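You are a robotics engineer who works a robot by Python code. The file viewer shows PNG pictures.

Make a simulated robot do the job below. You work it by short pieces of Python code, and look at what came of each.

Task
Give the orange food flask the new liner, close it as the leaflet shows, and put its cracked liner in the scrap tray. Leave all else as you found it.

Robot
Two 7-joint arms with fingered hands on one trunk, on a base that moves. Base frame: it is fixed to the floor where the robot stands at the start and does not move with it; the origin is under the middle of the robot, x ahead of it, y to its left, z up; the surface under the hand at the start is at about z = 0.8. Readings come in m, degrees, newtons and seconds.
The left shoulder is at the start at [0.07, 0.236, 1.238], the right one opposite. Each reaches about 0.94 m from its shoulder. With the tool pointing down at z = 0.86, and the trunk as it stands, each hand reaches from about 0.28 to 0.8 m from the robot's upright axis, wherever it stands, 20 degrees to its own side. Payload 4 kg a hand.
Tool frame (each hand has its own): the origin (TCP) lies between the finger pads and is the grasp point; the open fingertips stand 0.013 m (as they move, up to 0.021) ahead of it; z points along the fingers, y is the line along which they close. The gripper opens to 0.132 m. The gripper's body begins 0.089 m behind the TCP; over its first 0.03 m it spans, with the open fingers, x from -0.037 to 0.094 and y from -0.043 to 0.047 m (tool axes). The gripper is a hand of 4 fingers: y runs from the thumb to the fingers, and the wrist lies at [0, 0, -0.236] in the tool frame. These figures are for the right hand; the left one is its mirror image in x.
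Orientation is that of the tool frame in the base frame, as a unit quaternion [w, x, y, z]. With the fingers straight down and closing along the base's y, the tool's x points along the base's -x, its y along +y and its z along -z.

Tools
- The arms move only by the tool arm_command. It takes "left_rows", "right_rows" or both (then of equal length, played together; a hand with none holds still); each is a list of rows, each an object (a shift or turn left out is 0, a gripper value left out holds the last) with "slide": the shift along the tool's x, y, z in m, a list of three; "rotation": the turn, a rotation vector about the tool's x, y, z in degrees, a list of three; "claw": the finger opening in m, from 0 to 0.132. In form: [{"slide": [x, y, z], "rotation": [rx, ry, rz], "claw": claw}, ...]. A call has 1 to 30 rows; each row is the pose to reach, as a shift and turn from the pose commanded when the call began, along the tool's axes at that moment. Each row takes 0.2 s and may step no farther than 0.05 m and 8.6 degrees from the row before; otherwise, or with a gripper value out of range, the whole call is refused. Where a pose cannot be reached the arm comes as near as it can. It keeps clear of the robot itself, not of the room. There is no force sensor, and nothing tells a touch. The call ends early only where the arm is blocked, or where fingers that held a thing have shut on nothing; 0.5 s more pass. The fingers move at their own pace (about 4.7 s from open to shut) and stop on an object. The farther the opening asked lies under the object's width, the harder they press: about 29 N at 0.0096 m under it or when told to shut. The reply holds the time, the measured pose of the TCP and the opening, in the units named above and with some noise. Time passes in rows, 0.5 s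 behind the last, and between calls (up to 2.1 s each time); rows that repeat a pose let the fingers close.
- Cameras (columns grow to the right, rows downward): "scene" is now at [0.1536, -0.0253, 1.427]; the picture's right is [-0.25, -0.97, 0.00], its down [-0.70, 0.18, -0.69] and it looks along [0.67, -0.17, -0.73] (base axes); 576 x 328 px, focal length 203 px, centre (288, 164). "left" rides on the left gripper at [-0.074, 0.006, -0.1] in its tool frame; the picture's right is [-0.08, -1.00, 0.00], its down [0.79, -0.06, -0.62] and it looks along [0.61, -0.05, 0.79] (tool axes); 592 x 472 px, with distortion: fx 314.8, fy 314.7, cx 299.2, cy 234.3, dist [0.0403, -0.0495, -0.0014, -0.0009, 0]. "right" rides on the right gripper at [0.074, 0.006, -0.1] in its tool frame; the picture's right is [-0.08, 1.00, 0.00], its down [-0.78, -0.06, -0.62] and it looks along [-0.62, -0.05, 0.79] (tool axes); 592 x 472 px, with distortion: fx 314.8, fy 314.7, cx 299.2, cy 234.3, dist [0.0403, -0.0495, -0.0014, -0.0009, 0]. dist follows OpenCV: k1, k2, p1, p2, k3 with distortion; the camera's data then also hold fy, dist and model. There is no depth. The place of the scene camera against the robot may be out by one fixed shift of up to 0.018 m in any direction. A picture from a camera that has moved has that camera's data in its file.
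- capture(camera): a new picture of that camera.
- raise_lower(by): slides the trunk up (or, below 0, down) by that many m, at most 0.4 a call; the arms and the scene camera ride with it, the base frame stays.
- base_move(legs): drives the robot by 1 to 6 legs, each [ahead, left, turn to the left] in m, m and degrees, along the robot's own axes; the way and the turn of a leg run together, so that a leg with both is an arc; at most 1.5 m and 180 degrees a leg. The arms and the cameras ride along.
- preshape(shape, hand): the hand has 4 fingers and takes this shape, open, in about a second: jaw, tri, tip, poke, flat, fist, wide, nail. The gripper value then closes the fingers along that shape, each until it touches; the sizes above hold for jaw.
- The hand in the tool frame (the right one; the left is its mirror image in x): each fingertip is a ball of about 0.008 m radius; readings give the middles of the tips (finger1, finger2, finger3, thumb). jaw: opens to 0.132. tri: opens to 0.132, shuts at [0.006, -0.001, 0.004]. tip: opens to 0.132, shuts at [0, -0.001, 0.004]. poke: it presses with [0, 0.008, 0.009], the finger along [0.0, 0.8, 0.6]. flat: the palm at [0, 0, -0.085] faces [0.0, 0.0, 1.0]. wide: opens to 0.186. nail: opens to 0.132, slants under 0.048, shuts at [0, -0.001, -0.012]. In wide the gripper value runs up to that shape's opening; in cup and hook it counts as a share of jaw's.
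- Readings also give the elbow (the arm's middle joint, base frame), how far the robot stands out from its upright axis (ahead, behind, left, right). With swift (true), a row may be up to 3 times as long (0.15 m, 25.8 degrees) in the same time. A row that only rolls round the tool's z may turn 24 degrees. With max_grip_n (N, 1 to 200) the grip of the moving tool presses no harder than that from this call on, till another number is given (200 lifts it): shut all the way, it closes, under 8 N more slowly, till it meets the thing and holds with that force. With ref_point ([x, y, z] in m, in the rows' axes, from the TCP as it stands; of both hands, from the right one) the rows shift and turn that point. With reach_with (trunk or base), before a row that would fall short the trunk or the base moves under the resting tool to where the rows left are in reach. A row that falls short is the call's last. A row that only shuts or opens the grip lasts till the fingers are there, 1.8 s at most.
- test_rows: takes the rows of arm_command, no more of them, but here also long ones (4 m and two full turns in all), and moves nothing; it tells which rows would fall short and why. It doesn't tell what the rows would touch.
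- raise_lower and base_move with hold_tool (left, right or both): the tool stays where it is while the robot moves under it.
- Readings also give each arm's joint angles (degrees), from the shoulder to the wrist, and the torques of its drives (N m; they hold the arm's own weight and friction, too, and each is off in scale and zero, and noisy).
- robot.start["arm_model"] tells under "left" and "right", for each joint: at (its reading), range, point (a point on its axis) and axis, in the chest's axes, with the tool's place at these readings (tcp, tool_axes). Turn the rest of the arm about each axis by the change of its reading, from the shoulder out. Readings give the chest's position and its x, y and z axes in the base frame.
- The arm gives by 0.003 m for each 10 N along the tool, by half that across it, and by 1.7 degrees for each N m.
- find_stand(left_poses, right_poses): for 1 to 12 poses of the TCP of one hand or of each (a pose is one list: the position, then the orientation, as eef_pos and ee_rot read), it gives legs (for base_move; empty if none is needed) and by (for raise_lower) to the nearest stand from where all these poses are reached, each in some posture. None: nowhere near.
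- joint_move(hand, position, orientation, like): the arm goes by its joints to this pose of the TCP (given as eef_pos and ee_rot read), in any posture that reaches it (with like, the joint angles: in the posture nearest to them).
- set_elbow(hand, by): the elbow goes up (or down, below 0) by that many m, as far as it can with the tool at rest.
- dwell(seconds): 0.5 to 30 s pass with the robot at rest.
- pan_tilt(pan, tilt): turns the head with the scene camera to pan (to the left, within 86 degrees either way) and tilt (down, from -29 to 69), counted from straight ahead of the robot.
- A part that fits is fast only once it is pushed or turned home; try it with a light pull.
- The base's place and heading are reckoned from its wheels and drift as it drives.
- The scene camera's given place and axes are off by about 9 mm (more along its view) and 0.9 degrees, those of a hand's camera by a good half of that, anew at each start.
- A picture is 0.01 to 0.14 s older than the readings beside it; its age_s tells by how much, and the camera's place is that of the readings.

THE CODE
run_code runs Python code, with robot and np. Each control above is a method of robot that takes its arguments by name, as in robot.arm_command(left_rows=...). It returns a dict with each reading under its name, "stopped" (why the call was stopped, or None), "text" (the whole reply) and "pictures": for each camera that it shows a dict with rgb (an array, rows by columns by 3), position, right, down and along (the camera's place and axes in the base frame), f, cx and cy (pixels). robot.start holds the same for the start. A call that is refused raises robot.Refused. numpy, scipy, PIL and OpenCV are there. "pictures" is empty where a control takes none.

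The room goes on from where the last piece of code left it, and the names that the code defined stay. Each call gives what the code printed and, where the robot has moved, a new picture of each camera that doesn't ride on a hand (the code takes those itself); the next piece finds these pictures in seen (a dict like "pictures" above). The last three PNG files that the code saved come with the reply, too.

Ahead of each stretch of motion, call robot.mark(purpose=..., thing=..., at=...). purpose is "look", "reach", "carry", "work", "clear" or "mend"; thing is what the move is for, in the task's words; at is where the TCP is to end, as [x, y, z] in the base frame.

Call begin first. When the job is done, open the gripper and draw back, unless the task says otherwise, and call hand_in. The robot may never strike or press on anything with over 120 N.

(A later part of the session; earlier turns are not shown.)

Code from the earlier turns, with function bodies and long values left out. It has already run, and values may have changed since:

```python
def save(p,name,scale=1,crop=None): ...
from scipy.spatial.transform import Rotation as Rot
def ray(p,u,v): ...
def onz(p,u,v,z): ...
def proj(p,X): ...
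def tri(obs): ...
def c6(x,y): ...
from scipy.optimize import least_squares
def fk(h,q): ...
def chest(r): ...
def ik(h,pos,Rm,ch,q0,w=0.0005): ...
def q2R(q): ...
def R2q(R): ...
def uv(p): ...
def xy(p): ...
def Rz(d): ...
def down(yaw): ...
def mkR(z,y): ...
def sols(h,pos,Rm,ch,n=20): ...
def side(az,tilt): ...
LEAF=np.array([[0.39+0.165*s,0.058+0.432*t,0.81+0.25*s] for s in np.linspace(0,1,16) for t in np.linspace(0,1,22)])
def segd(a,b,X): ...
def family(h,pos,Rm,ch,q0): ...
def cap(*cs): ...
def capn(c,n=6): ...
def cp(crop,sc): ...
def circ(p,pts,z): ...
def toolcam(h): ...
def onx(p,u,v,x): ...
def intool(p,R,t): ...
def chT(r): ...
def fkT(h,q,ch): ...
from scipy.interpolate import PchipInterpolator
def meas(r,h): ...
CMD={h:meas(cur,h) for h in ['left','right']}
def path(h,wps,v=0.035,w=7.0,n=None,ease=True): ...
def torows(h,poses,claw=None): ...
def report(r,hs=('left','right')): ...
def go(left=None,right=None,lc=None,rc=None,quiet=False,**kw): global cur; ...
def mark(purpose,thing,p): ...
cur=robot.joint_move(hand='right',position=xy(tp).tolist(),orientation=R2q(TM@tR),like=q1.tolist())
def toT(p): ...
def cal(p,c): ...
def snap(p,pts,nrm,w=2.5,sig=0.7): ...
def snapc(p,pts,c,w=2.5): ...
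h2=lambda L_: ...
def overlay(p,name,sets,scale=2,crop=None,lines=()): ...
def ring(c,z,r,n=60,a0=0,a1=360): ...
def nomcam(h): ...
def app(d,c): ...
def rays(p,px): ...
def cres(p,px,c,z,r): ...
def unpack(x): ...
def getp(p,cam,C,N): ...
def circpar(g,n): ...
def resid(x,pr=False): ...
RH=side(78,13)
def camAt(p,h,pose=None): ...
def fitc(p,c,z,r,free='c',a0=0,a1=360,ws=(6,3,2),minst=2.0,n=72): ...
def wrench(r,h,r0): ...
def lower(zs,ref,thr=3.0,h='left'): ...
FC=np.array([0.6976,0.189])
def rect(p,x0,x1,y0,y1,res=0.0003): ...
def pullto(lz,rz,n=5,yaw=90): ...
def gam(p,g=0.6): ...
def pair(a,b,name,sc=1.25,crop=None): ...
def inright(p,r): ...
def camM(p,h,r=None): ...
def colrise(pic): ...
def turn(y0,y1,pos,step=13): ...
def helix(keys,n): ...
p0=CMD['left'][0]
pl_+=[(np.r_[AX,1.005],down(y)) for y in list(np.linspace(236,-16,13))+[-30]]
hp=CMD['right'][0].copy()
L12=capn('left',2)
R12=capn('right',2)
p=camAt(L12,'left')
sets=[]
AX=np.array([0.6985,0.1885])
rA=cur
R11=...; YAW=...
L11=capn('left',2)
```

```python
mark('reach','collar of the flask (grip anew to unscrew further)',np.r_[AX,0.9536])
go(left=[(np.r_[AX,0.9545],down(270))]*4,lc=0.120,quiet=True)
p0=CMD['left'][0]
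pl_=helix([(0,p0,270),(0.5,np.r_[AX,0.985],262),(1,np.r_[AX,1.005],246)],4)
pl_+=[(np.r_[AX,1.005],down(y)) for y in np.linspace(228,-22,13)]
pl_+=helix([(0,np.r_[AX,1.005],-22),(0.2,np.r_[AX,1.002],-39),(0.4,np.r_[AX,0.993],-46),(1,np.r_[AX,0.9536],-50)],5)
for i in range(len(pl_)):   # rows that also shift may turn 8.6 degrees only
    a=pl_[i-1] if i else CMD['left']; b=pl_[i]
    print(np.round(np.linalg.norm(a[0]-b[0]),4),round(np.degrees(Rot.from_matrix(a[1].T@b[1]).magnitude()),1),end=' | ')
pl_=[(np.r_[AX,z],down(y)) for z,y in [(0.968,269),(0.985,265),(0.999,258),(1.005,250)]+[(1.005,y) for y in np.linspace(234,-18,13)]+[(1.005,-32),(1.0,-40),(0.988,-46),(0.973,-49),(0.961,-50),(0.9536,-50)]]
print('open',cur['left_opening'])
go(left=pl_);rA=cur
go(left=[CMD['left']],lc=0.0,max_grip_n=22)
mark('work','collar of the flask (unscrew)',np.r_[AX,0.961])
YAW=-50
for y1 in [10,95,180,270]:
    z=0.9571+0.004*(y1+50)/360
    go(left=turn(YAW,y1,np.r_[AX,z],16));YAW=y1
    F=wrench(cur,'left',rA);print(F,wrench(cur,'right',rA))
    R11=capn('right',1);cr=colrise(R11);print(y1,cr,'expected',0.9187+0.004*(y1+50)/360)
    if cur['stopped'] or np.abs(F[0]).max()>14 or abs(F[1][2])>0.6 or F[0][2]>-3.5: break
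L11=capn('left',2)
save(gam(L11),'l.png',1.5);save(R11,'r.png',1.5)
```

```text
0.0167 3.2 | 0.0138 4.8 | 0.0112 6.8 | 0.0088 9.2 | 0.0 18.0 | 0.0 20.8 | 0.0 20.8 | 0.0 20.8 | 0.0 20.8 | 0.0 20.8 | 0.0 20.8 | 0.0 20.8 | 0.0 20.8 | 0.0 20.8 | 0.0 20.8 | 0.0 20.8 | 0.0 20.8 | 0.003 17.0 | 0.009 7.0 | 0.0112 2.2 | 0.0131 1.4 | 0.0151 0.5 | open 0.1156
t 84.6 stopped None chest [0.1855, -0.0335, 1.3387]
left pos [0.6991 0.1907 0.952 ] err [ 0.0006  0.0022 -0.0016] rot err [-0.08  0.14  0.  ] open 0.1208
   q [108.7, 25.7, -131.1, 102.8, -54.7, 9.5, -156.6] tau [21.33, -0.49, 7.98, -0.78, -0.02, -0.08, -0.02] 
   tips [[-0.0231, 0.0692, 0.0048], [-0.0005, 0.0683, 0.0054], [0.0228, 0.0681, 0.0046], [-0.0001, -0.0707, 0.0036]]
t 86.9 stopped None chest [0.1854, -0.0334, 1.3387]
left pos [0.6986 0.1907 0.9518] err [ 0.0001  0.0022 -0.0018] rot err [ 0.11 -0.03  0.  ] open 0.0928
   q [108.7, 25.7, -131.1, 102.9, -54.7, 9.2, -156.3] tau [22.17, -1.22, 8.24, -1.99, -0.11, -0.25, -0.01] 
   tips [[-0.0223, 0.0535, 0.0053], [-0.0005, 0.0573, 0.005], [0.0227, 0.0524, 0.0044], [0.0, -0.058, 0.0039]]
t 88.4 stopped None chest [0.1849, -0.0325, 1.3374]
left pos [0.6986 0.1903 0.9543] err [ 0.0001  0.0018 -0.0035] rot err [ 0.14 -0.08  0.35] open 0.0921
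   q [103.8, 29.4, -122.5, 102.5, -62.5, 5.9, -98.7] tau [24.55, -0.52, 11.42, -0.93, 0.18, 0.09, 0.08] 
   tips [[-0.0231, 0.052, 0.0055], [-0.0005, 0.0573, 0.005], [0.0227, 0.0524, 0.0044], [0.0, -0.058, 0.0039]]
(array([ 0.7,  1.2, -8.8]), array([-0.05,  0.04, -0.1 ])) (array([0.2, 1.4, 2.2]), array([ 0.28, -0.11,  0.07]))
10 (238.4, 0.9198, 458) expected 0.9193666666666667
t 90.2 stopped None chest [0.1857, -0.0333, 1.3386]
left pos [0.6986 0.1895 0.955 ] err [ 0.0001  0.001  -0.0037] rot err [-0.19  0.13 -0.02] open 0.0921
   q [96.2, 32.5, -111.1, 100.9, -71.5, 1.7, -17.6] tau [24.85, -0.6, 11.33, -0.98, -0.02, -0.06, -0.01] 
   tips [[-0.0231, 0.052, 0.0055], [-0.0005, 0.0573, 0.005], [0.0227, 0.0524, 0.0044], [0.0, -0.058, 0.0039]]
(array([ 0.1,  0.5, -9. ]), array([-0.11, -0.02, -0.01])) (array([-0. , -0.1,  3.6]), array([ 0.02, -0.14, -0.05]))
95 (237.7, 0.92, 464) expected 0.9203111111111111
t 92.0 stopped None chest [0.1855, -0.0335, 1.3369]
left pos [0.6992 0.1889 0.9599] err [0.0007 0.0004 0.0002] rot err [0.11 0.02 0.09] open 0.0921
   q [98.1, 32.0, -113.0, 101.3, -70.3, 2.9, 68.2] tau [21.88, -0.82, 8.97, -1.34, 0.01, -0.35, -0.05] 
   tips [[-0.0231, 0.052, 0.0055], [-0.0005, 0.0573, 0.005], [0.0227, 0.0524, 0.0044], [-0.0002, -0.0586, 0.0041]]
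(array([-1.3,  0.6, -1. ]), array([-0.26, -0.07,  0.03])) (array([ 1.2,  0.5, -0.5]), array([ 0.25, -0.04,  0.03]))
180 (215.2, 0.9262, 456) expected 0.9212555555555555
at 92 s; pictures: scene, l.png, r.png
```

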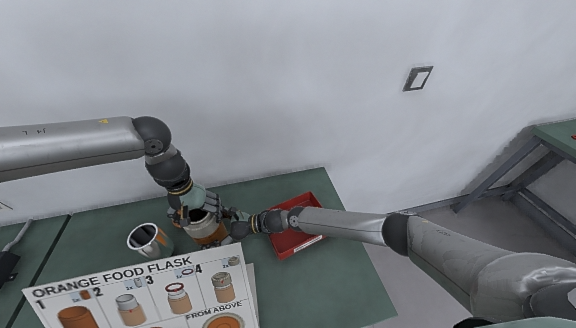

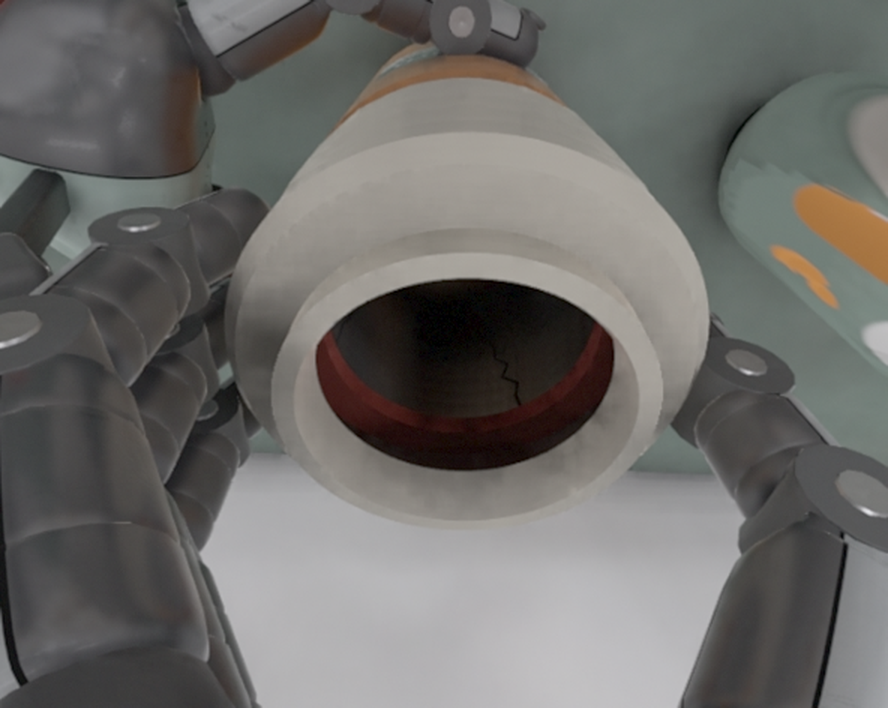

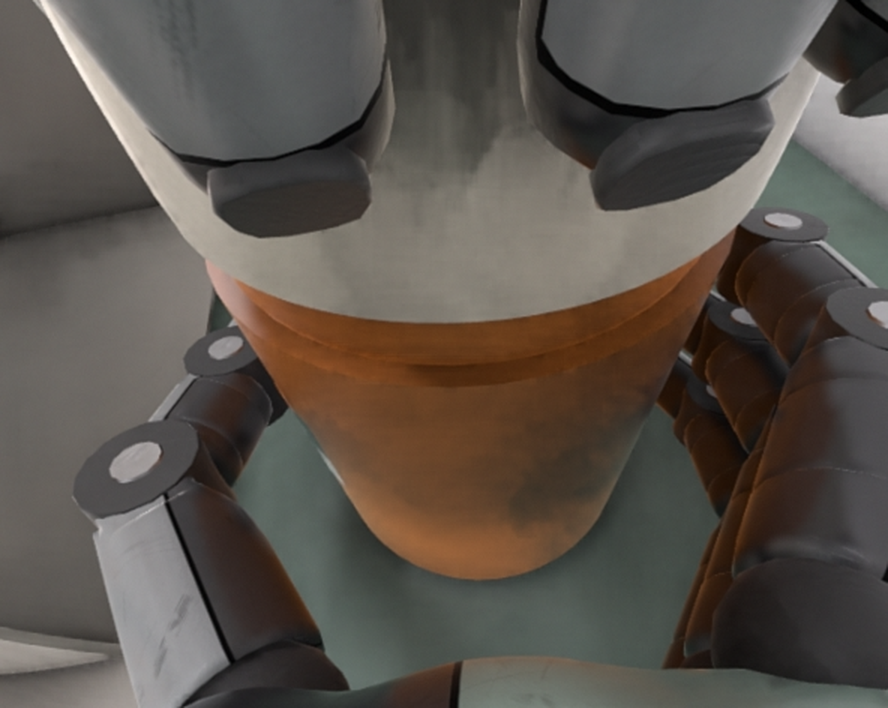

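```python
PC=np.array([0.73,0.58])
mark('carry','collar of the flask (set aside)',np.r_[PC,0.836])
pl_=path('left',[(np.r_[AX,0.99],None),(np.r_[AX,1.02],down(172))],n=5,ease=False)
keep=CMD['left'];CMD['left']=pl_[-1]
pl_+=path('left',[([0.705,0.23,1.04],down(160)),([0.725,0.45,1.03],down(118)),([0.73,0.565,0.96],down(96)),(np.r_[PC,0.90],down(90)),(np.r_[PC,0.846],down(90))],v=0.032,w=6)
CMD['left']=keep;print(len(pl_))
q=np.array(cur['left_joint angles']);ch=chT(cur)
for p_,R_ in pl_:
    q,e,pts=ik('left',p_,R_,ch,q)
print(q,e,pts[3],segd(pts[3],pts[4],LEAF))
go(left=pl_);rA=cur
L13=capn('left',1);R13=capn('right',3);S13=capn('scene',3)
save(gam(L13,.8),'l.png',1.5);save(gam(R13,.8),'r.png',2);save(S13,'s.png',7,(60,170,260,290))
```

```text
26
[  90.3392   49.1999 -137.9841   57.157   -47.3595   23.8212  -73.0361] 1.633522516977448e-07 [0.4929 0.5089 1.315 ] 0.17886820686736496
t 97.7 stopped None chest [0.1854, -0.0313, 1.3335]
left pos [0.7296 0.5814 0.8437] err [-0.0004  0.0014 -0.0023] rot err [-0.14 -0.18  0.17] open 0.0921
   q [85.9, 52.4, -125.0, 56.3, -55.2, 17.8, -79.8] tau [20.79, 1.46, 6.61, -2.6, -0.11, -0.01, 0.01] 
   tips [[-0.0231, 0.052, 0.0055], [-0.0005, 0.0573, 0.005], [0.0227, 0.0524, 0.0044], [-0.0002, -0.0586, 0.0041]]
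at 98 s; pictures: scene, l.png, r.png, s.png
```

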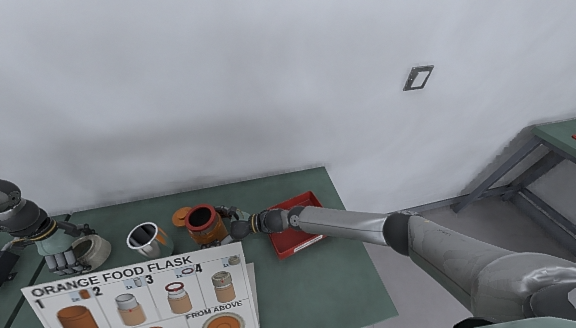

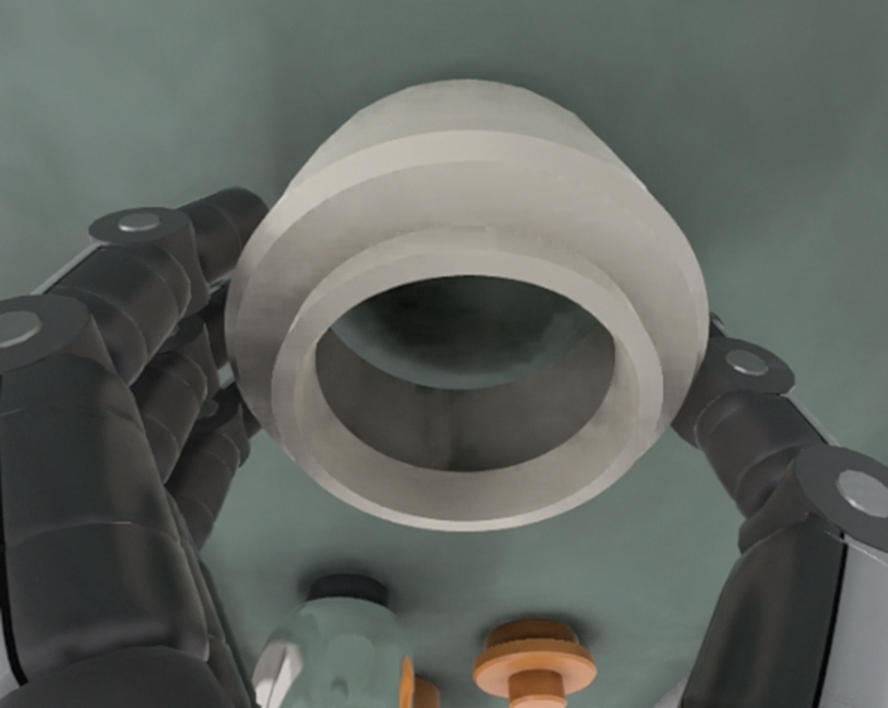

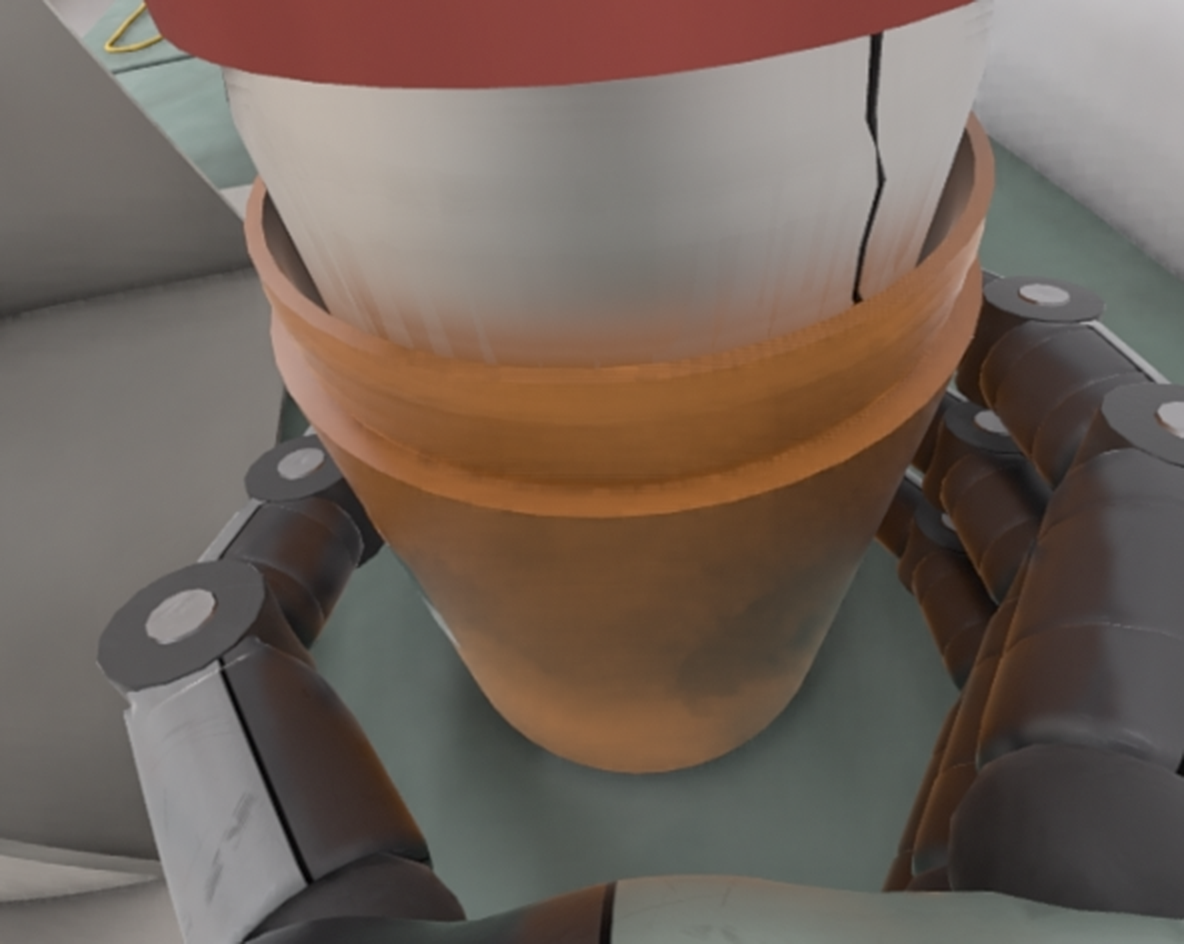

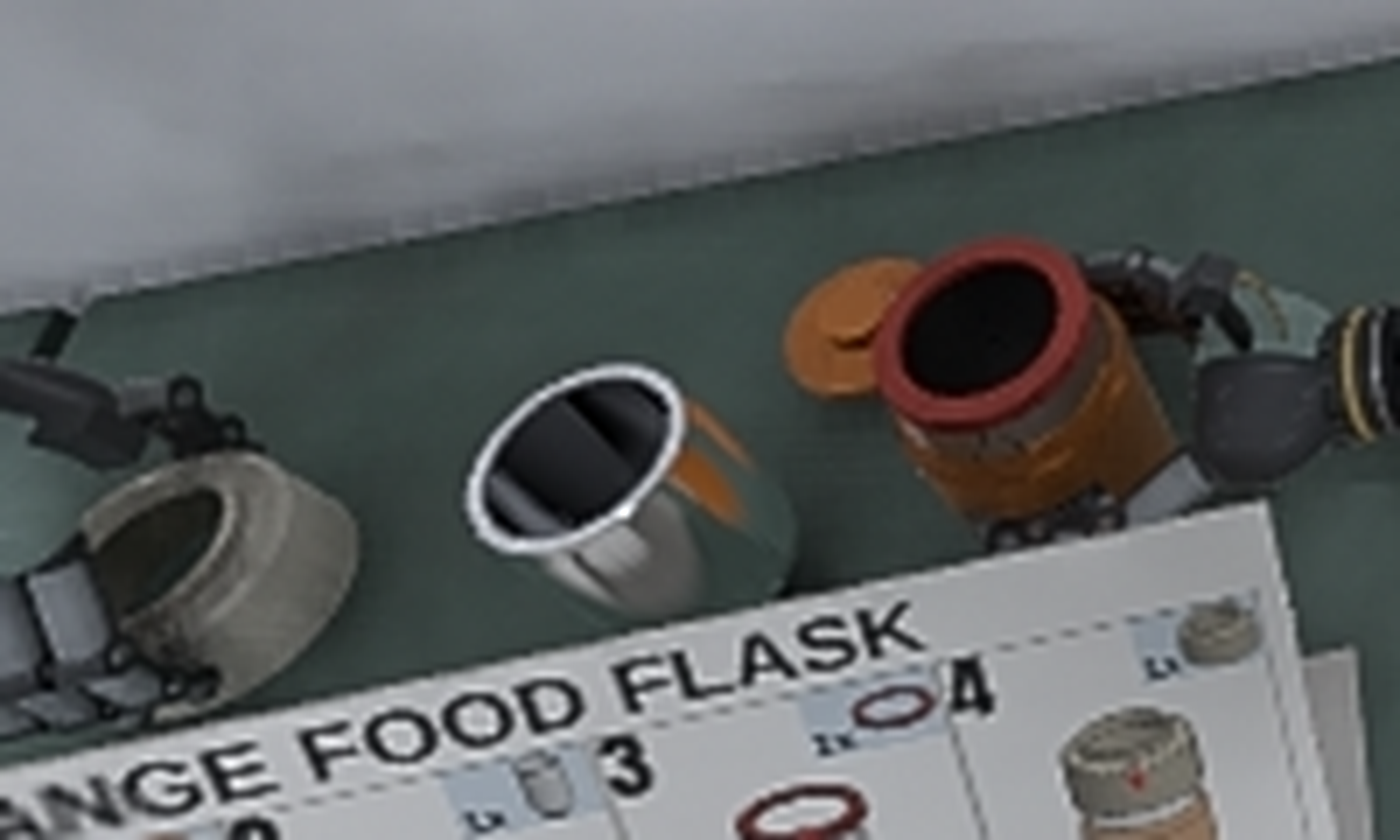

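```python
ok=lower([0.837,0.834,0.831],rA,3.5)
if ok:
    ZC=CMD['left'][0][2]
    mark('clear','collar of the flask',np.r_[PC,0.9])
    go(left=[CMD['left']],lc=0.120,quiet=True)
    L14=capn('left',2);pC=camAt(L14,'left');print('collar',fitc(pC,PC,.867,.0333,'cz')[0])
    mark('reach','red sealing ring of the flask',np.r_[AX,0.96])
    go(left=path('left',[(np.r_[PC,0.90],None),([0.728,0.555,0.98],None),([0.715,0.40,1.02],None),([0.70,0.22,1.015],None),(np.r_[AX,0.995],None)]),lc=0.112)
    L15=capn('left',3);p=camAt(L15,'left');sets=[]
    for n,z,rad in [('ringout',.960,.044),('ringin',.960,.034)]:
        f,px=fitc(p,AX,z,rad,'cr',ws=(8,4,2));print(n,f,len(px));sets.append(px)
    overlay(gam(p,.8),'l.png',sets,3,(130,0,480,320))
    R15=capn('right',3);save(gam(R15,.8),'r.png',1.5); save(gam(L14,.8),'l2.png',5,(150,360,430,472))
```

```text
z 0.837 F [ 0.7 -0.3  0.2] M [ 0.01  0.11 -0.  ] err [-0.0011  0.0003 -0.0013]
z 0.834 F [-0.6 -0.8  5.8] M [ 0.13 -0.11  0.16] err [-0.0006  0.0009  0.0013]
collar [0.73   0.5803 0.8657 0.0333]
t 106.6 stopped None chest [0.1858, -0.0332, 1.3355]
left pos [0.6984 0.1882 0.994 ] err [-0.0001 -0.0003 -0.001 ] rot err [ 0.02 -0.16  0.17] open 0.1118
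   q [104.8, 31.8, -115.6, 103.9, -69.8, 7.7, -19.4] tau [20.56, -0.39, 8.89, -1.12, 0.01, -0.03, -0.05] 
   tips [[-0.0236, 0.0635, 0.0065], [-0.0003, 0.0638, 0.0051], [0.0224, 0.0634, 0.0058], [-0.0004, -0.0655, 0.0043]]
ringout [0.6981 0.1886 0.96   0.0449] 69
ringin [0.6983 0.188  0.96   0.0344] 70
at 107 s; pictures: scene, l.png, r.png, l2.png
```

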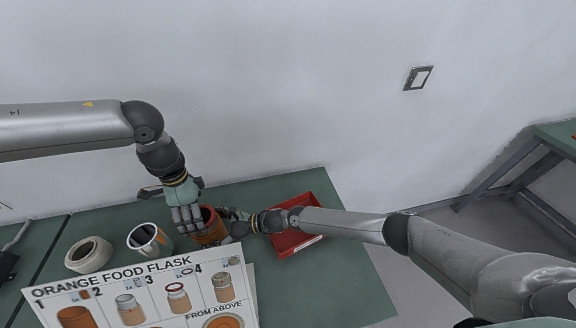

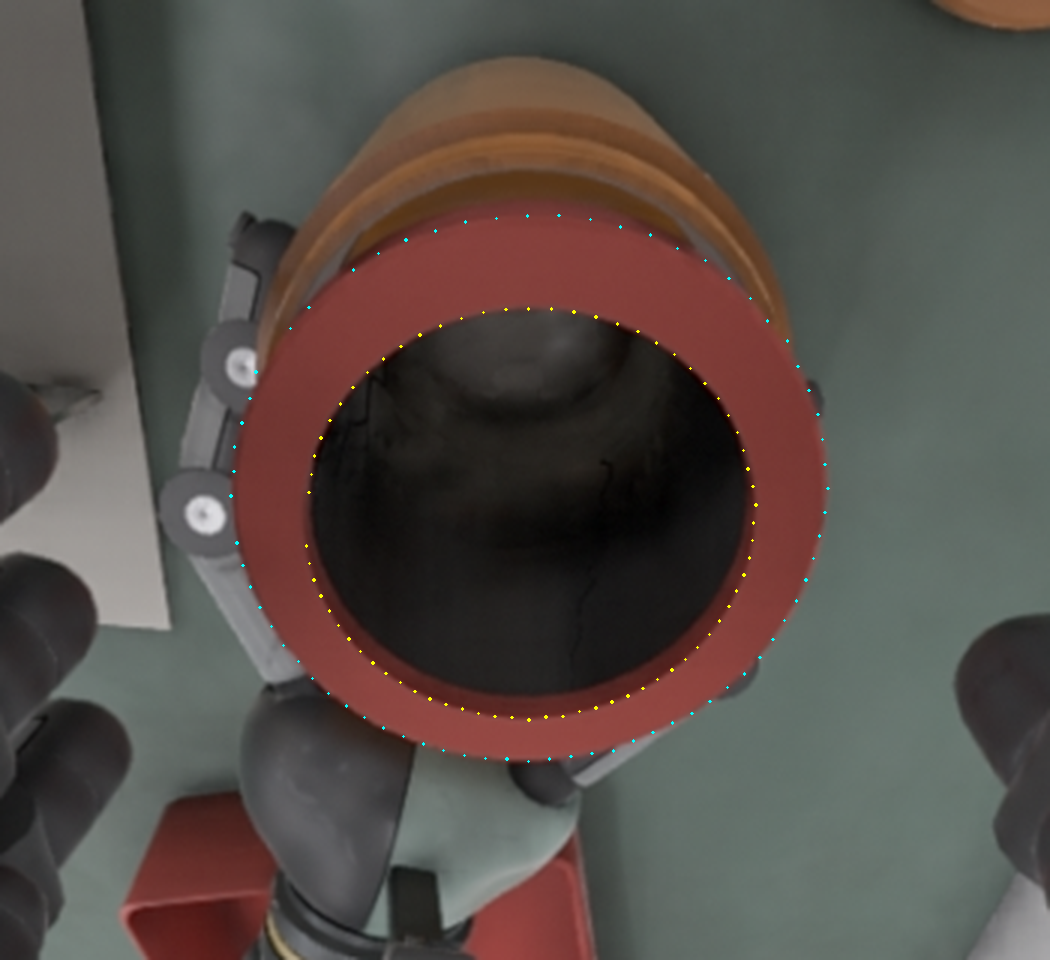

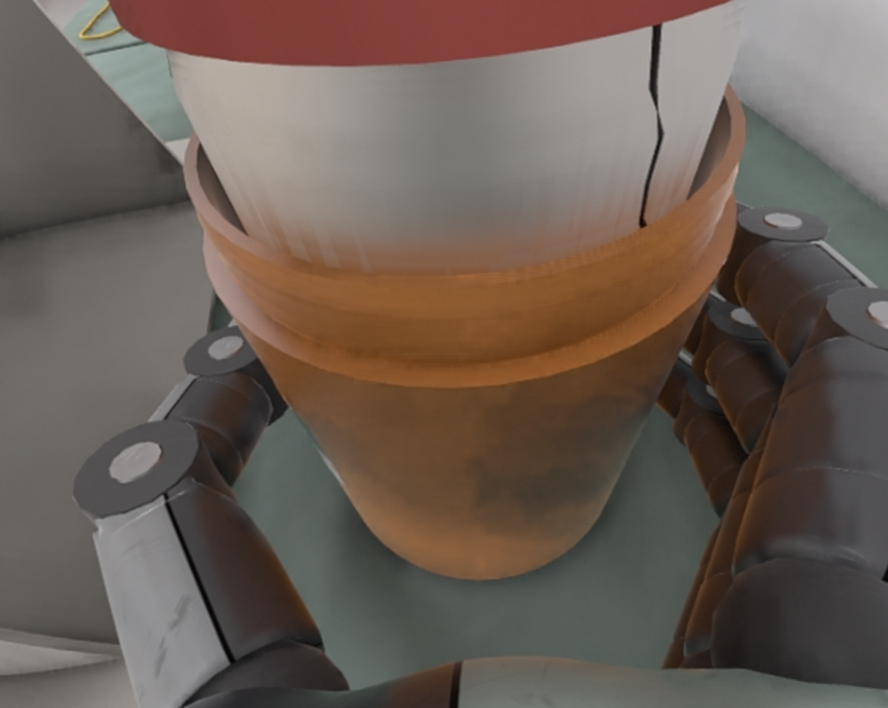

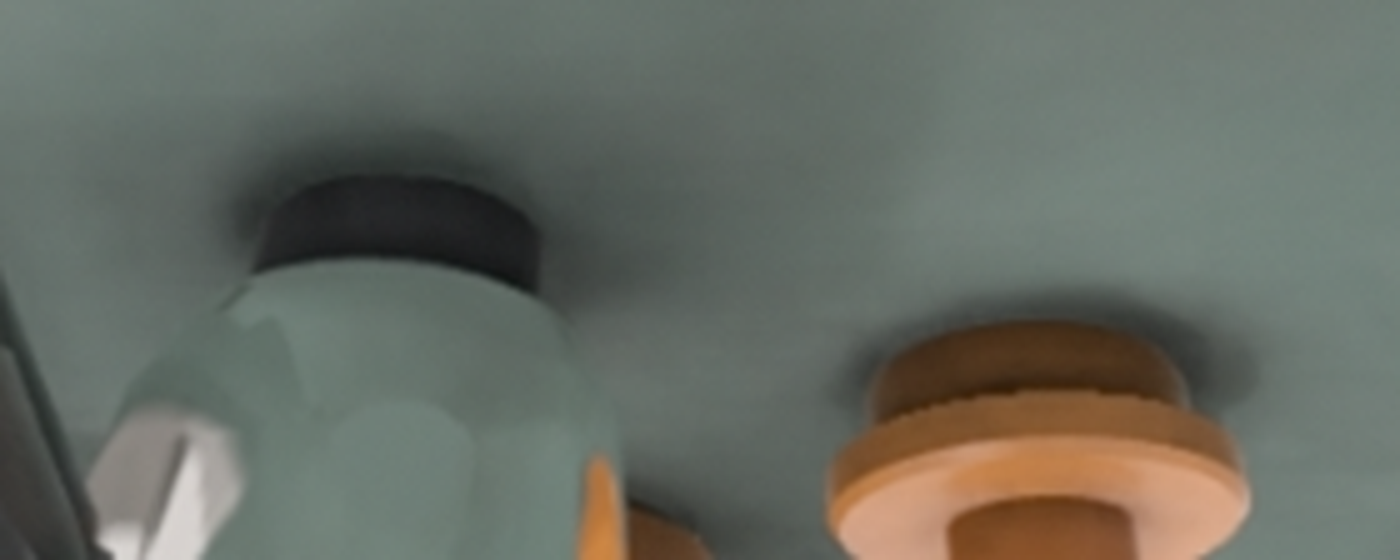

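```python
pR=camAt(R15,'right',(hp+[0,0,0.001],RH)); cR=np.array([0.699,0.1885])
def fitpts(p,pts,x0,free,cen):
    px=snapc(p,h2(pts),cen,2); x0=np.array(x0,float)
    def un(y): x=x0.copy(); x[free]=y; return x
    s=least_squares(lambda y:cres(p,px,un(y)[:2],un(y)[2],un(y)[3]),x0[free],x_scale=1e-3); return un(s.x),np.abs(s.fun).max().round(1)
for n,pts,z,rr in [('ringbot',[(175,48),(230,69),(330,83),(450,88),(600,81),(750,59),(880,33),(950,11)],.95,.045),('lipout',[(246,215),(262,275),(330,340),(450,375),(600,381),(760,355),(880,312),(965,250),(995,175)],.925,.048),('lipin',[(262,215),(280,268),(325,312),(920,266),(962,215),(975,165)],.925,.046),('shoulder',[(275,345),(300,405),(380,470),(480,507),(600,517),(720,503),(850,455),(940,385)],.913,.0505)]:
    cen=(300,-200) if n=='ringbot' else (310,90)
    print(n,fitpts(pR,pts,[*cR,z,rr],[2,3],cen),fitpts(pR,pts,[*cR,z,rr],[0,2],cen))
def sil(p,a,c):
    o,d=ray(p,a[0]/2-.5,a[1]/2-.5);n=np.array([-d[1],d[0]])/np.linalg.norm(d[:2]);t=(c-o[:2])@d[:2]/(d[:2]@d[:2]);return round(float((c-o[:2])@n),4),round(float(o[2]+t*d[2]),4)
print([sil(pR,a,cR) for a in [(224,80),(262,178),(322,308),(990,20),(970,115),(920,262),(148,10)]])
p=camAt(L15,'left')
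c3=lambda L_:[((130+x/3)*2,(y/3)*2) for x,y in L_]
print('ring inner bottom',fitpts(p,c3([(400,645),(460,682),(530,695),(600,680),(680,630)]),[.6983,.1883,.955,.0344],[2],(307,165)))
print('lip',fitpts(p,c3([(530,133),(420,160),(640,160),(720,215),(340,220)]),[.6983,.1883,.926,.048],[3],(307,140)))
pS=cal(S13,'scene');print('scene ring',fitc(pS,AX,.96,.0345,'cz',ws=(1.5,1))[0],fitc(pS,AX,.96,.0345,'c',ws=(1.5,1))[0])
c5=lambda L_:[((150+x/5)*2,(360+y/5)*2) for x,y in L_]
print('foot',fitpts(pC,c5([(285,203),(330,180),(400,174),(470,186),(520,208)]),[.683,.352,.801,.027],[0,1,3],(230,430)),[sil(pC,a,np.array([.683,.352])) for a in c5([(262,245),(541,255),(120,420),(620,430)])])
```

```text
ringbot (array([0.699 , 0.1885, 0.951 , 0.0452]), np.float64(1.9)) (array([0.6985, 0.1885, 0.951 , 0.045 ]), np.float64(1.2))
lipout (array([0.699 , 0.1885, 0.9278, 0.0471]), np.float64(2.2)) (array([0.6987, 0.1885, 0.9287, 0.048 ]), np.float64(4.8))
lipin (array([0.699 , 0.1885, 0.9276, 0.045 ]), np.float64(1.5)) (array([0.6987, 0.1885, 0.9285, 0.046 ]), np.float64(4.7))
shoulder (array([0.699 , 0.1885, 0.9128, 0.0512]), np.float64(1.5)) (array([0.6983, 0.1885, 0.9119, 0.0505]), np.float64(1.8))
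[(-0.0416, 0.9447), (-0.0424, 0.9354), (-0.043, 0.919), (0.0408, 0.9441), (0.0418, 0.9358), (0.0421, 0.9188), (-0.045, 0.952)]
ring inner bottom (array([0.6983, 0.1883, 0.9535, 0.0344]), np.float64(1.8))
lip (array([0.6983, 0.1883, 0.926 , 0.0492]), np.float64(1.2))
scene ring [0.7179 0.2002 0.9285 0.0345] [0.6979 0.1901 0.96   0.0345]
foot (array([0.6827, 0.3519, 0.801 , 0.0234]), np.float64(0.2)) [(0.0244, 0.8053), (-0.0238, 0.8028), (0.0397, 0.8344), (-0.0395, 0.8302)]
at 107 s; pictures: none, as the robot has not moved
```

```python
gR=np.array([0.6978,0.1884,0.9605])
mark('reach','red sealing ring of the flask',gR)
go(left=path('left',[(gR,None)],n=5),lc=0.102);rA=cur
go(left=[CMD['left']],lc=0.0,max_grip_n=12)
L16=capn('left',2);p=camAt(L16,'left');R16=capn('right',1)
print(fitc(p,AX,.96,.0344,'cz')[0],wrench(cur,'left',rA))
mark('work','red sealing ring (lift off the cracked liner)',gR+[0,0,0.01])
go(left=path('left',[(gR+[0,0,0.010],None)],n=5));print(wrench(cur,'left',rA),wrench(cur,'right',rA))
L17=capn('left',2);p=camAt(L17,'left');R17=capn('right',1)
print(fitc(p,AX,.97,.0344,'cz')[0])
pair(gam(L16,.8),gam(L17,.8),'l.png');pair(gam(R16,.8),gam(R17,.8),'r.png')
```

```text
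t 108.1 stopped None chest [0.1859, -0.0332, 1.3355]
left pos [0.6975 0.1892 0.9588] err [-0.0003  0.0008 -0.0017] rot err [ 0.02 -0.16  0.17] open 0.1019
   q [101.0, 31.3, -116.9, 102.4, -67.3, 4.5, -20.3] tau [21.3, -0.55, 8.64, -0.44, -0.09, 0.05, -0.02] 
   tips [[-0.0226, 0.0585, 0.0067], [0.0, 0.0589, 0.0055], [0.023, 0.0597, 0.0063], [-0.0002, -0.0601, 0.0038]]
t 110.4 stopped None chest [0.1859, -0.0333, 1.3355]
left pos [0.6977 0.1892 0.9589] err [-0.0001  0.0008 -0.0016] rot err [ 0.02 -0.16  0.17] open 0.0763
   q [101.1, 31.3, -116.9, 102.4, -67.3, 4.5, -20.3] tau [21.0, -0.88, 8.8, -0.29, -0.06, 0.1, -0.03] 
   tips [[-0.0232, 0.043, 0.0047], [0.0003, 0.0492, 0.0051], [0.0227, 0.0439, 0.0052], [0.0, -0.0535, 0.0031]]
[0.6994 0.1866 0.9611 0.0344] (array([0.2, 0.6, 0.3]), array([-0.12,  0.01,  0.01]))
t 111.7 stopped None chest [0.1858, -0.0332, 1.3355]
left pos [0.6982 0.1906 0.9696] err [ 0.0004  0.0022 -0.0009] rot err [ 0.02 -0.16  0.17] open 0.0764
   q [101.9, 31.5, -116.3, 102.9, -68.2, 5.2, -20.1] tau [21.43, -0.95, 9.09, -0.83, -0.12, 0.17, -0.1] 
   tips [[-0.0237, 0.0416, 0.0053], [0.0003, 0.0492, 0.0051], [0.0227, 0.0439, 0.0052], [0.0, -0.0535, 0.0031]]
(array([-0.7,  0.5, -0.7]), array([-0.14, -0.28,  0.08])) (array([-0.4, -0.9,  0.8]), array([-0.09, -0.01, -0.07]))
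[0.6996 0.1866 0.9711 0.0344]
at 112 s; pictures: scene, l.png, r.png
```

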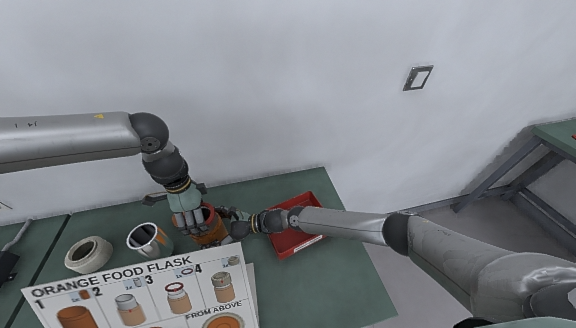

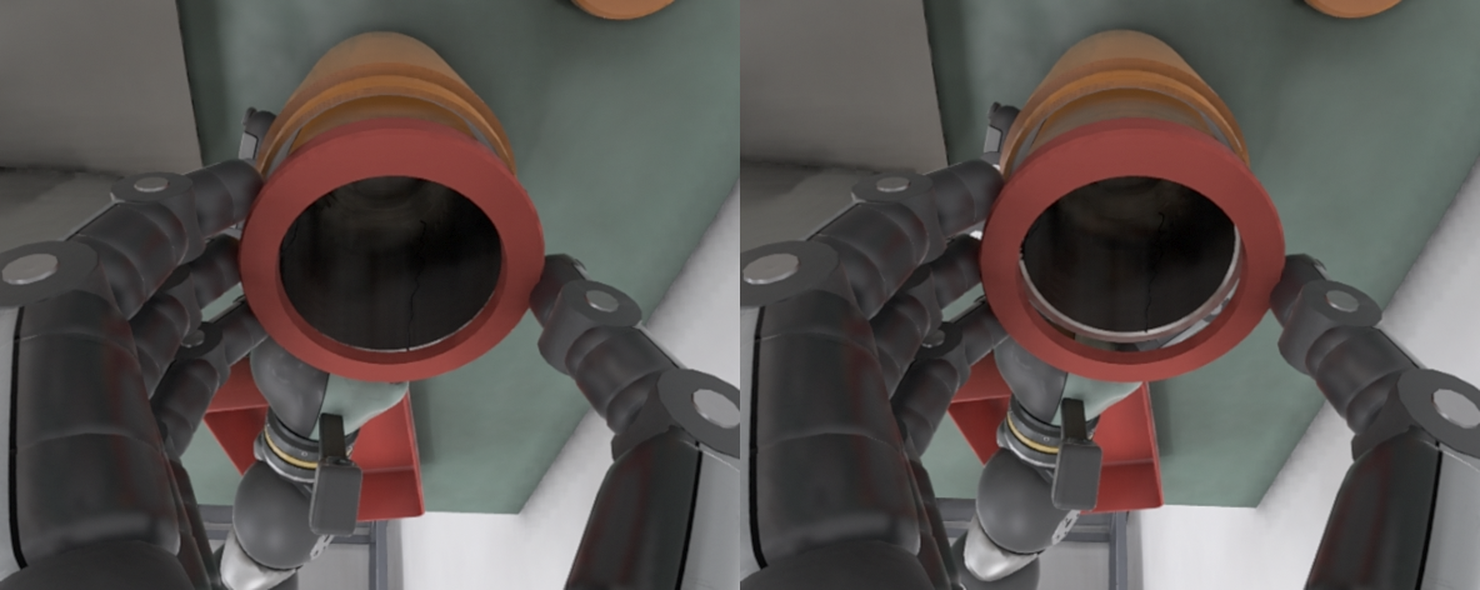

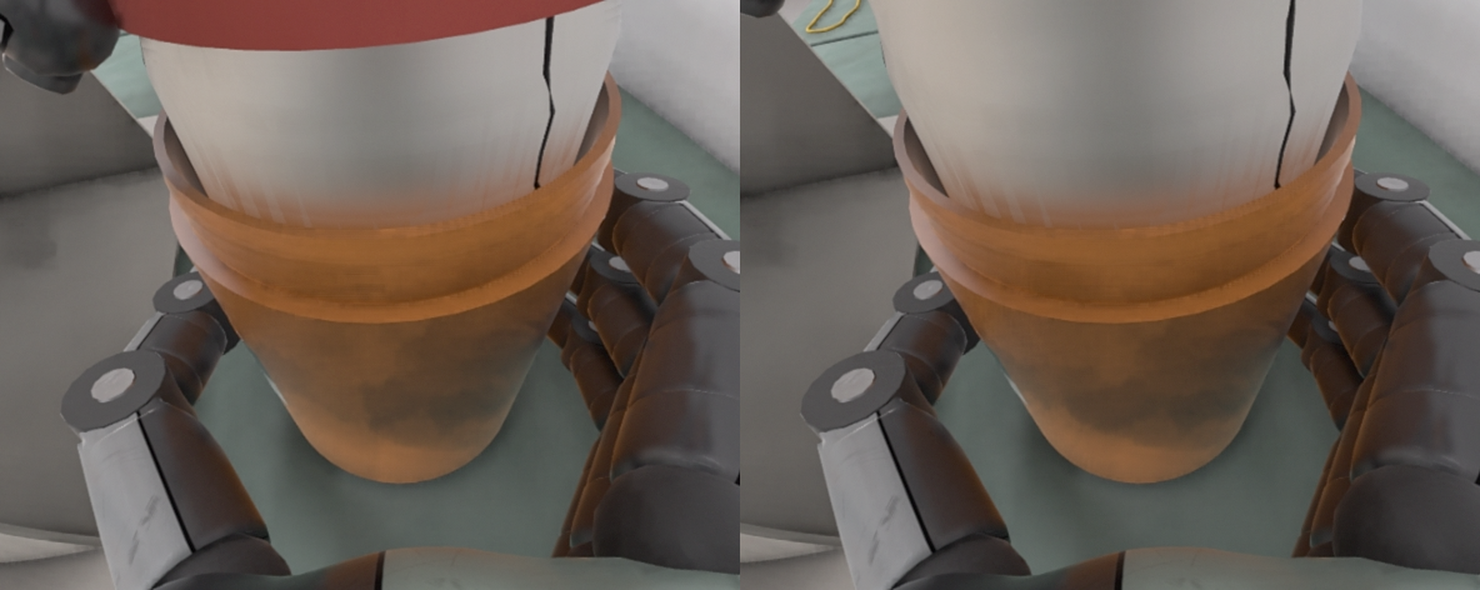

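```python
offR=np.array([0.0018,-0.0018]); PR=np.array([0.73,0.5803])-offR
mark('carry','red sealing ring (set aside on the collar)',np.r_[PR,0.872])
go(left=path('left',[([0.698,0.195,0.995],None),([0.71,0.30,1.005],None),([0.725,0.47,0.985],None),(np.r_[PR+[0,-0.01],0.925],None),(np.r_[PR,0.879],None)]));rA=cur
L18=capn('left',2);p=camAt(L18,'left');print(fitc(p,PC,.88,.0344,'cz')[0])
R18=capn('right',2);S18=capn('scene',3)
save(gam(L18,.8),'l.png',2);save(S18,'s.png',7,(60,170,260,290))
```

```text
t 116.0 stopped None chest [0.1849, -0.0329, 1.3339]
left pos [0.7289 0.5843 0.8785] err [ 0.0007  0.0022 -0.0005] rot err [-0.14 -0.18  0.17] open 0.0764
   q [89.5, 55.3, -122.0, 59.2, -60.9, 15.6, -81.9] tau [20.02, -0.15, 7.25, -1.83, -0.12, -0.03, 0.03] 
   tips [[-0.0237, 0.0416, 0.0053], [0.0003, 0.0492, 0.0051], [0.0227, 0.0439, 0.0052], [0.0, -0.0535, 0.0031]]
[0.73   0.5802 0.8796 0.0344]
at 116 s; pictures: scene, l.png, s.png
```

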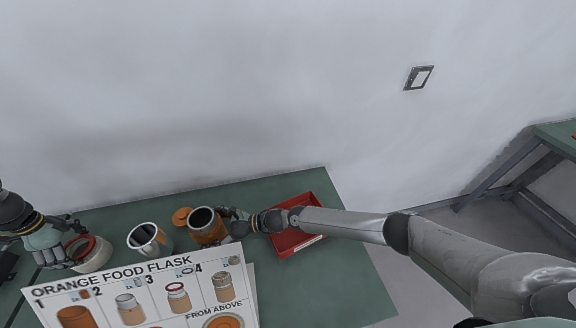

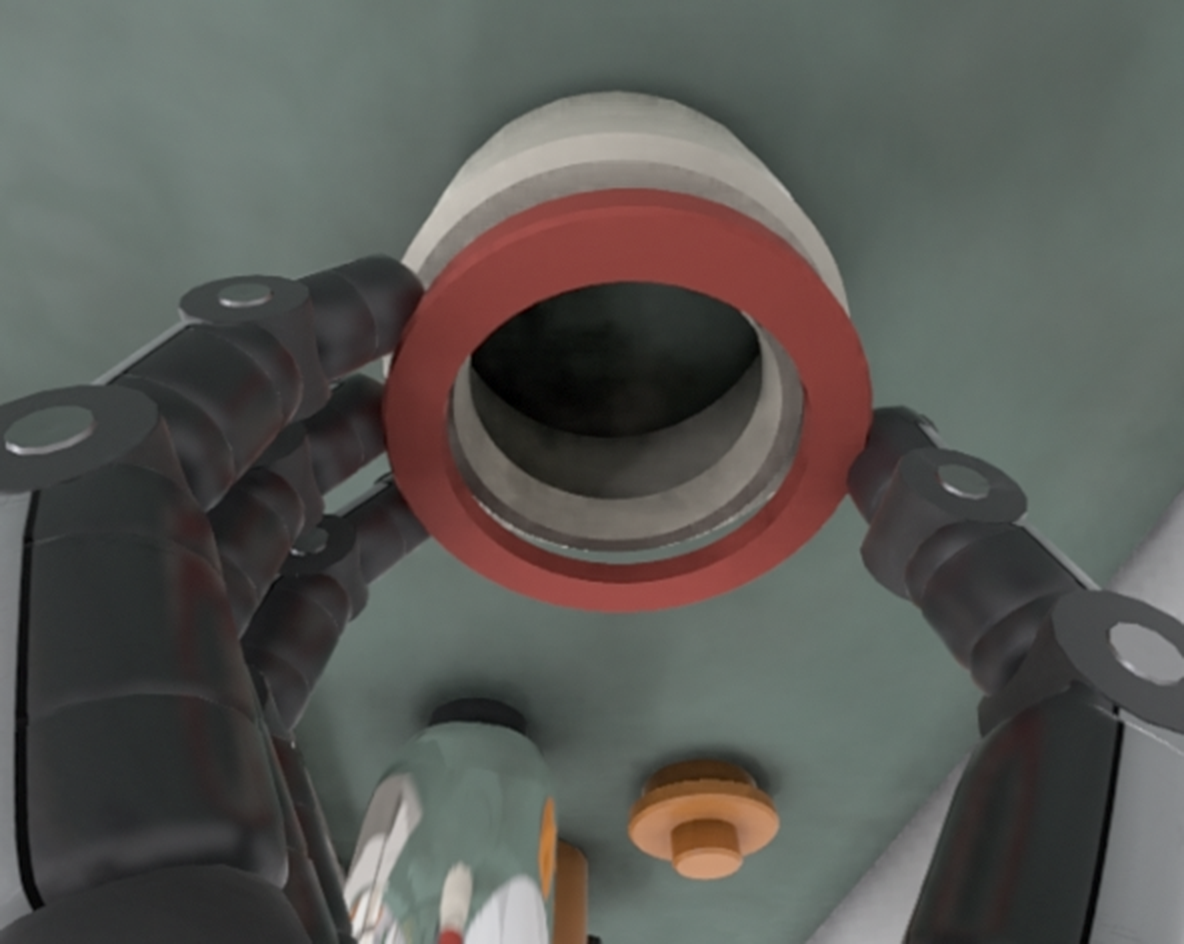

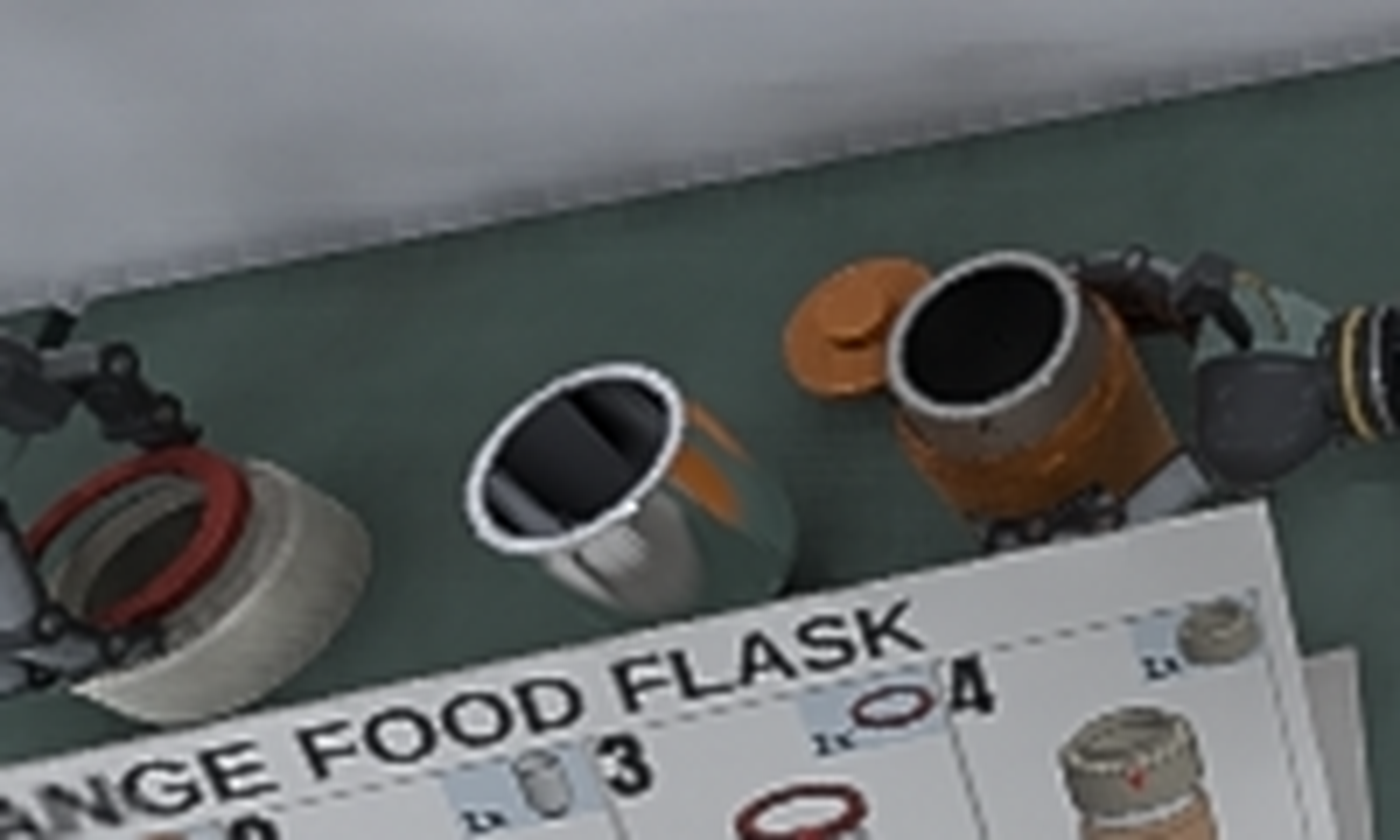

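```python
ok=lower([0.872,0.8695,0.867],rA,3.0)
if ok:
    ZR=CMD['left'][0][2]
    mark('clear','red sealing ring',np.r_[PR,0.91])
    go(left=[CMD['left']],lc=0.106,quiet=True)
    L19=capn('left',2);p=camAt(L19,'left');RINGP=fitc(p,PC,.872,.0344,'cz')[0];print('ring',RINGP)
    mark('reach','cracked liner',np.r_[AX,0.946])
    go(left=path('left',[(np.r_[PR,0.91],None),([0.726,0.545,0.975],None),([0.715,0.40,1.005],None),([0.70,0.22,1.003],None),(np.r_[AX,0.985],None)]),lc=0.104)
    L20=capn('left',3);p=camAt(L20,'left');sets=[]
    for n,z,rad in [('out',.953,.0402),('in',.953,.035)]:
        f,px=fitc(p,AX,z,rad,'cr',ws=(6,4,2));print(n,f,len(px));sets.append(px)
    overlay(gam(p,.8),'l.png',sets,3,(130,0,480,320)); save(gam(L19,.8),'l2.png',1.5)
```

```text
z 0.872 F [ 0.6 -1.4  0.6] M [0.32 0.33 0.04] err [ 0.0006  0.0012 -0.0008]
z 0.8695 F [-0.6 -1.3  1.7] M [ 0.37 -0.07  0.07] err [-0.0024  0.0008  0.001 ]
z 0.867 F [-0.8 -0.4  2.6] M [0.4  0.05 0.04] err [-0.0004  0.0021  0.0001]
at 118 s; pictures: scene
```

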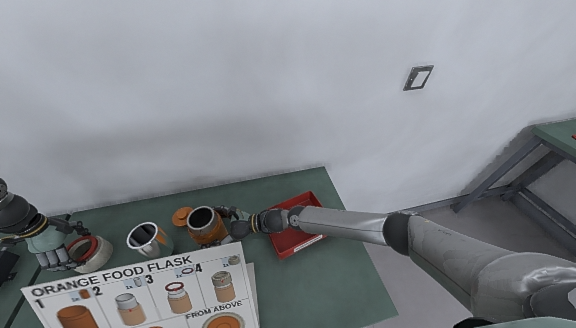

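```python
L19=capn('left',2);p=camAt(L19,'left');f,px=fitc(p,PC,.868,.0344,'cz');print(f,fitc(p,PC,.868,.0449,'cz')[0])
overlay(gam(p,.8),'l.png',[px],3,(130,20,480,340))
```

```text
[0.7303 0.5788 0.8668 0.0344] [0.7299 0.5808 0.8676 0.0449]
at 118 s; pictures: l.png
```

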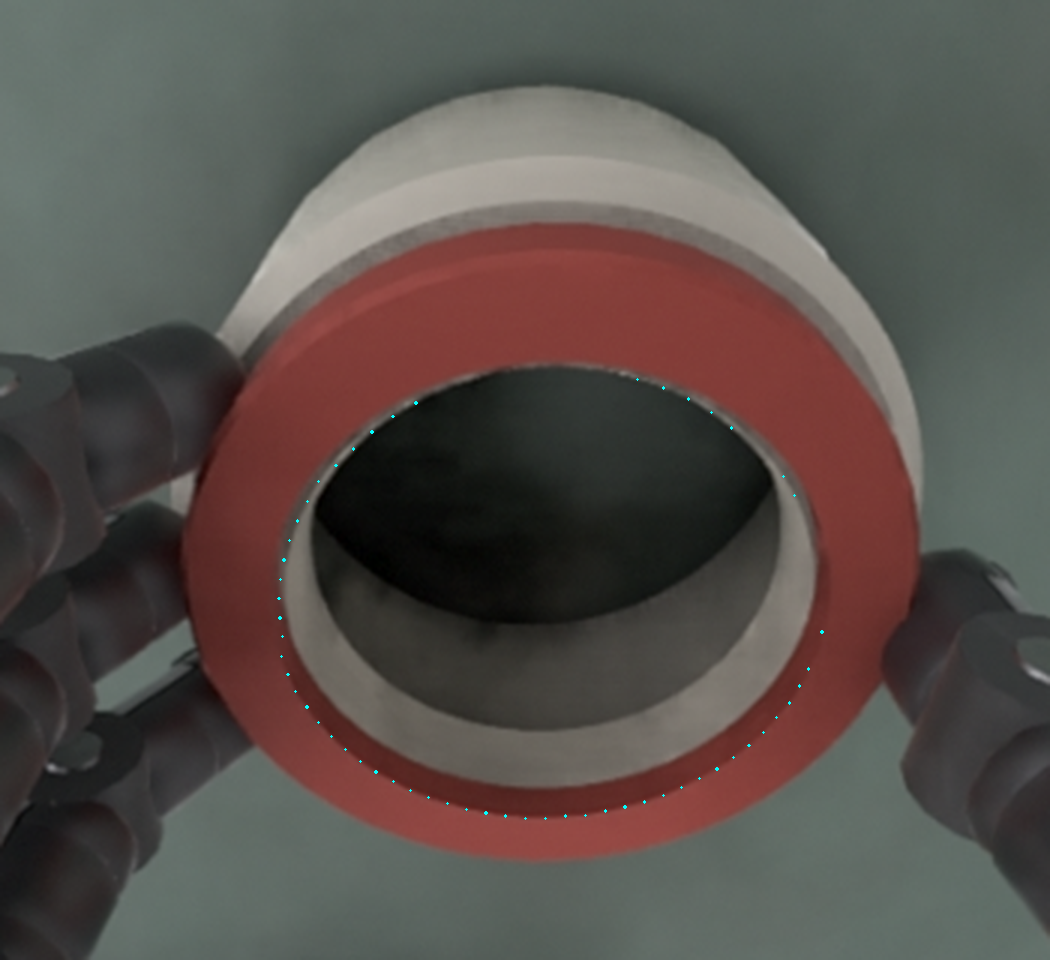

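```python
mark('clear','red sealing ring',np.r_[PR,0.91])
go(left=[CMD['left']],lc=0.104,quiet=True)
L19=capn('left',2);p=camAt(L19,'left');RINGP=fitc(p,PC,.870,.0344,'cz')[0];print('ring',RINGP,fitc(p,PC,.87,.0449,'cz')[0])
mark('reach','cracked liner',np.r_[AX,0.946])
go(left=path('left',[(np.r_[PR,0.91],None),([0.726,0.545,0.975],None),([0.715,0.40,1.005],None),([0.70,0.22,1.003],None),(np.r_[AX,0.985],None)]),lc=0.104)
L20=capn('left',3);p=camAt(L20,'left');sets=[]
for n,z,rad in [('out',.953,.0402),('in',.953,.035)]:
    f,px=fitc(p,AX,z,rad,'cr',ws=(6,4,2));print(n,f,len(px));sets.append(px)
overlay(gam(p,.8),'l.png',sets,3,(130,0,480,320)); save(gam(L19,.8),'l2.png',1.5)
```

```text
ring [0.7297 0.5794 0.8685 0.0344] [0.7297 0.5807 0.8687 0.0449]
t 124.0 stopped None chest [0.1843, -0.0324, 1.3339]
left pos [0.6996 0.1912 0.9859] err [0.0011 0.0027 0.0009] rot err [ 0.02 -0.16  0.17] open 0.1041
   q [102.7, 32.2, -114.1, 103.0, -70.7, 6.3, -20.4] tau [21.01, -0.49, 9.55, -0.53, 0.04, -0.02, -0.14] 
   tips [[-0.0228, 0.0606, 0.0065], [0.0, 0.0599, 0.0052], [0.023, 0.0601, 0.0052], [0.0005, -0.0624, 0.0035]]
out [0.6972 0.1872 0.953  0.0403] 71
in [0.6972 0.1873 0.953  0.0351] 66
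at 124 s; pictures: scene, l.png, l2.png
```

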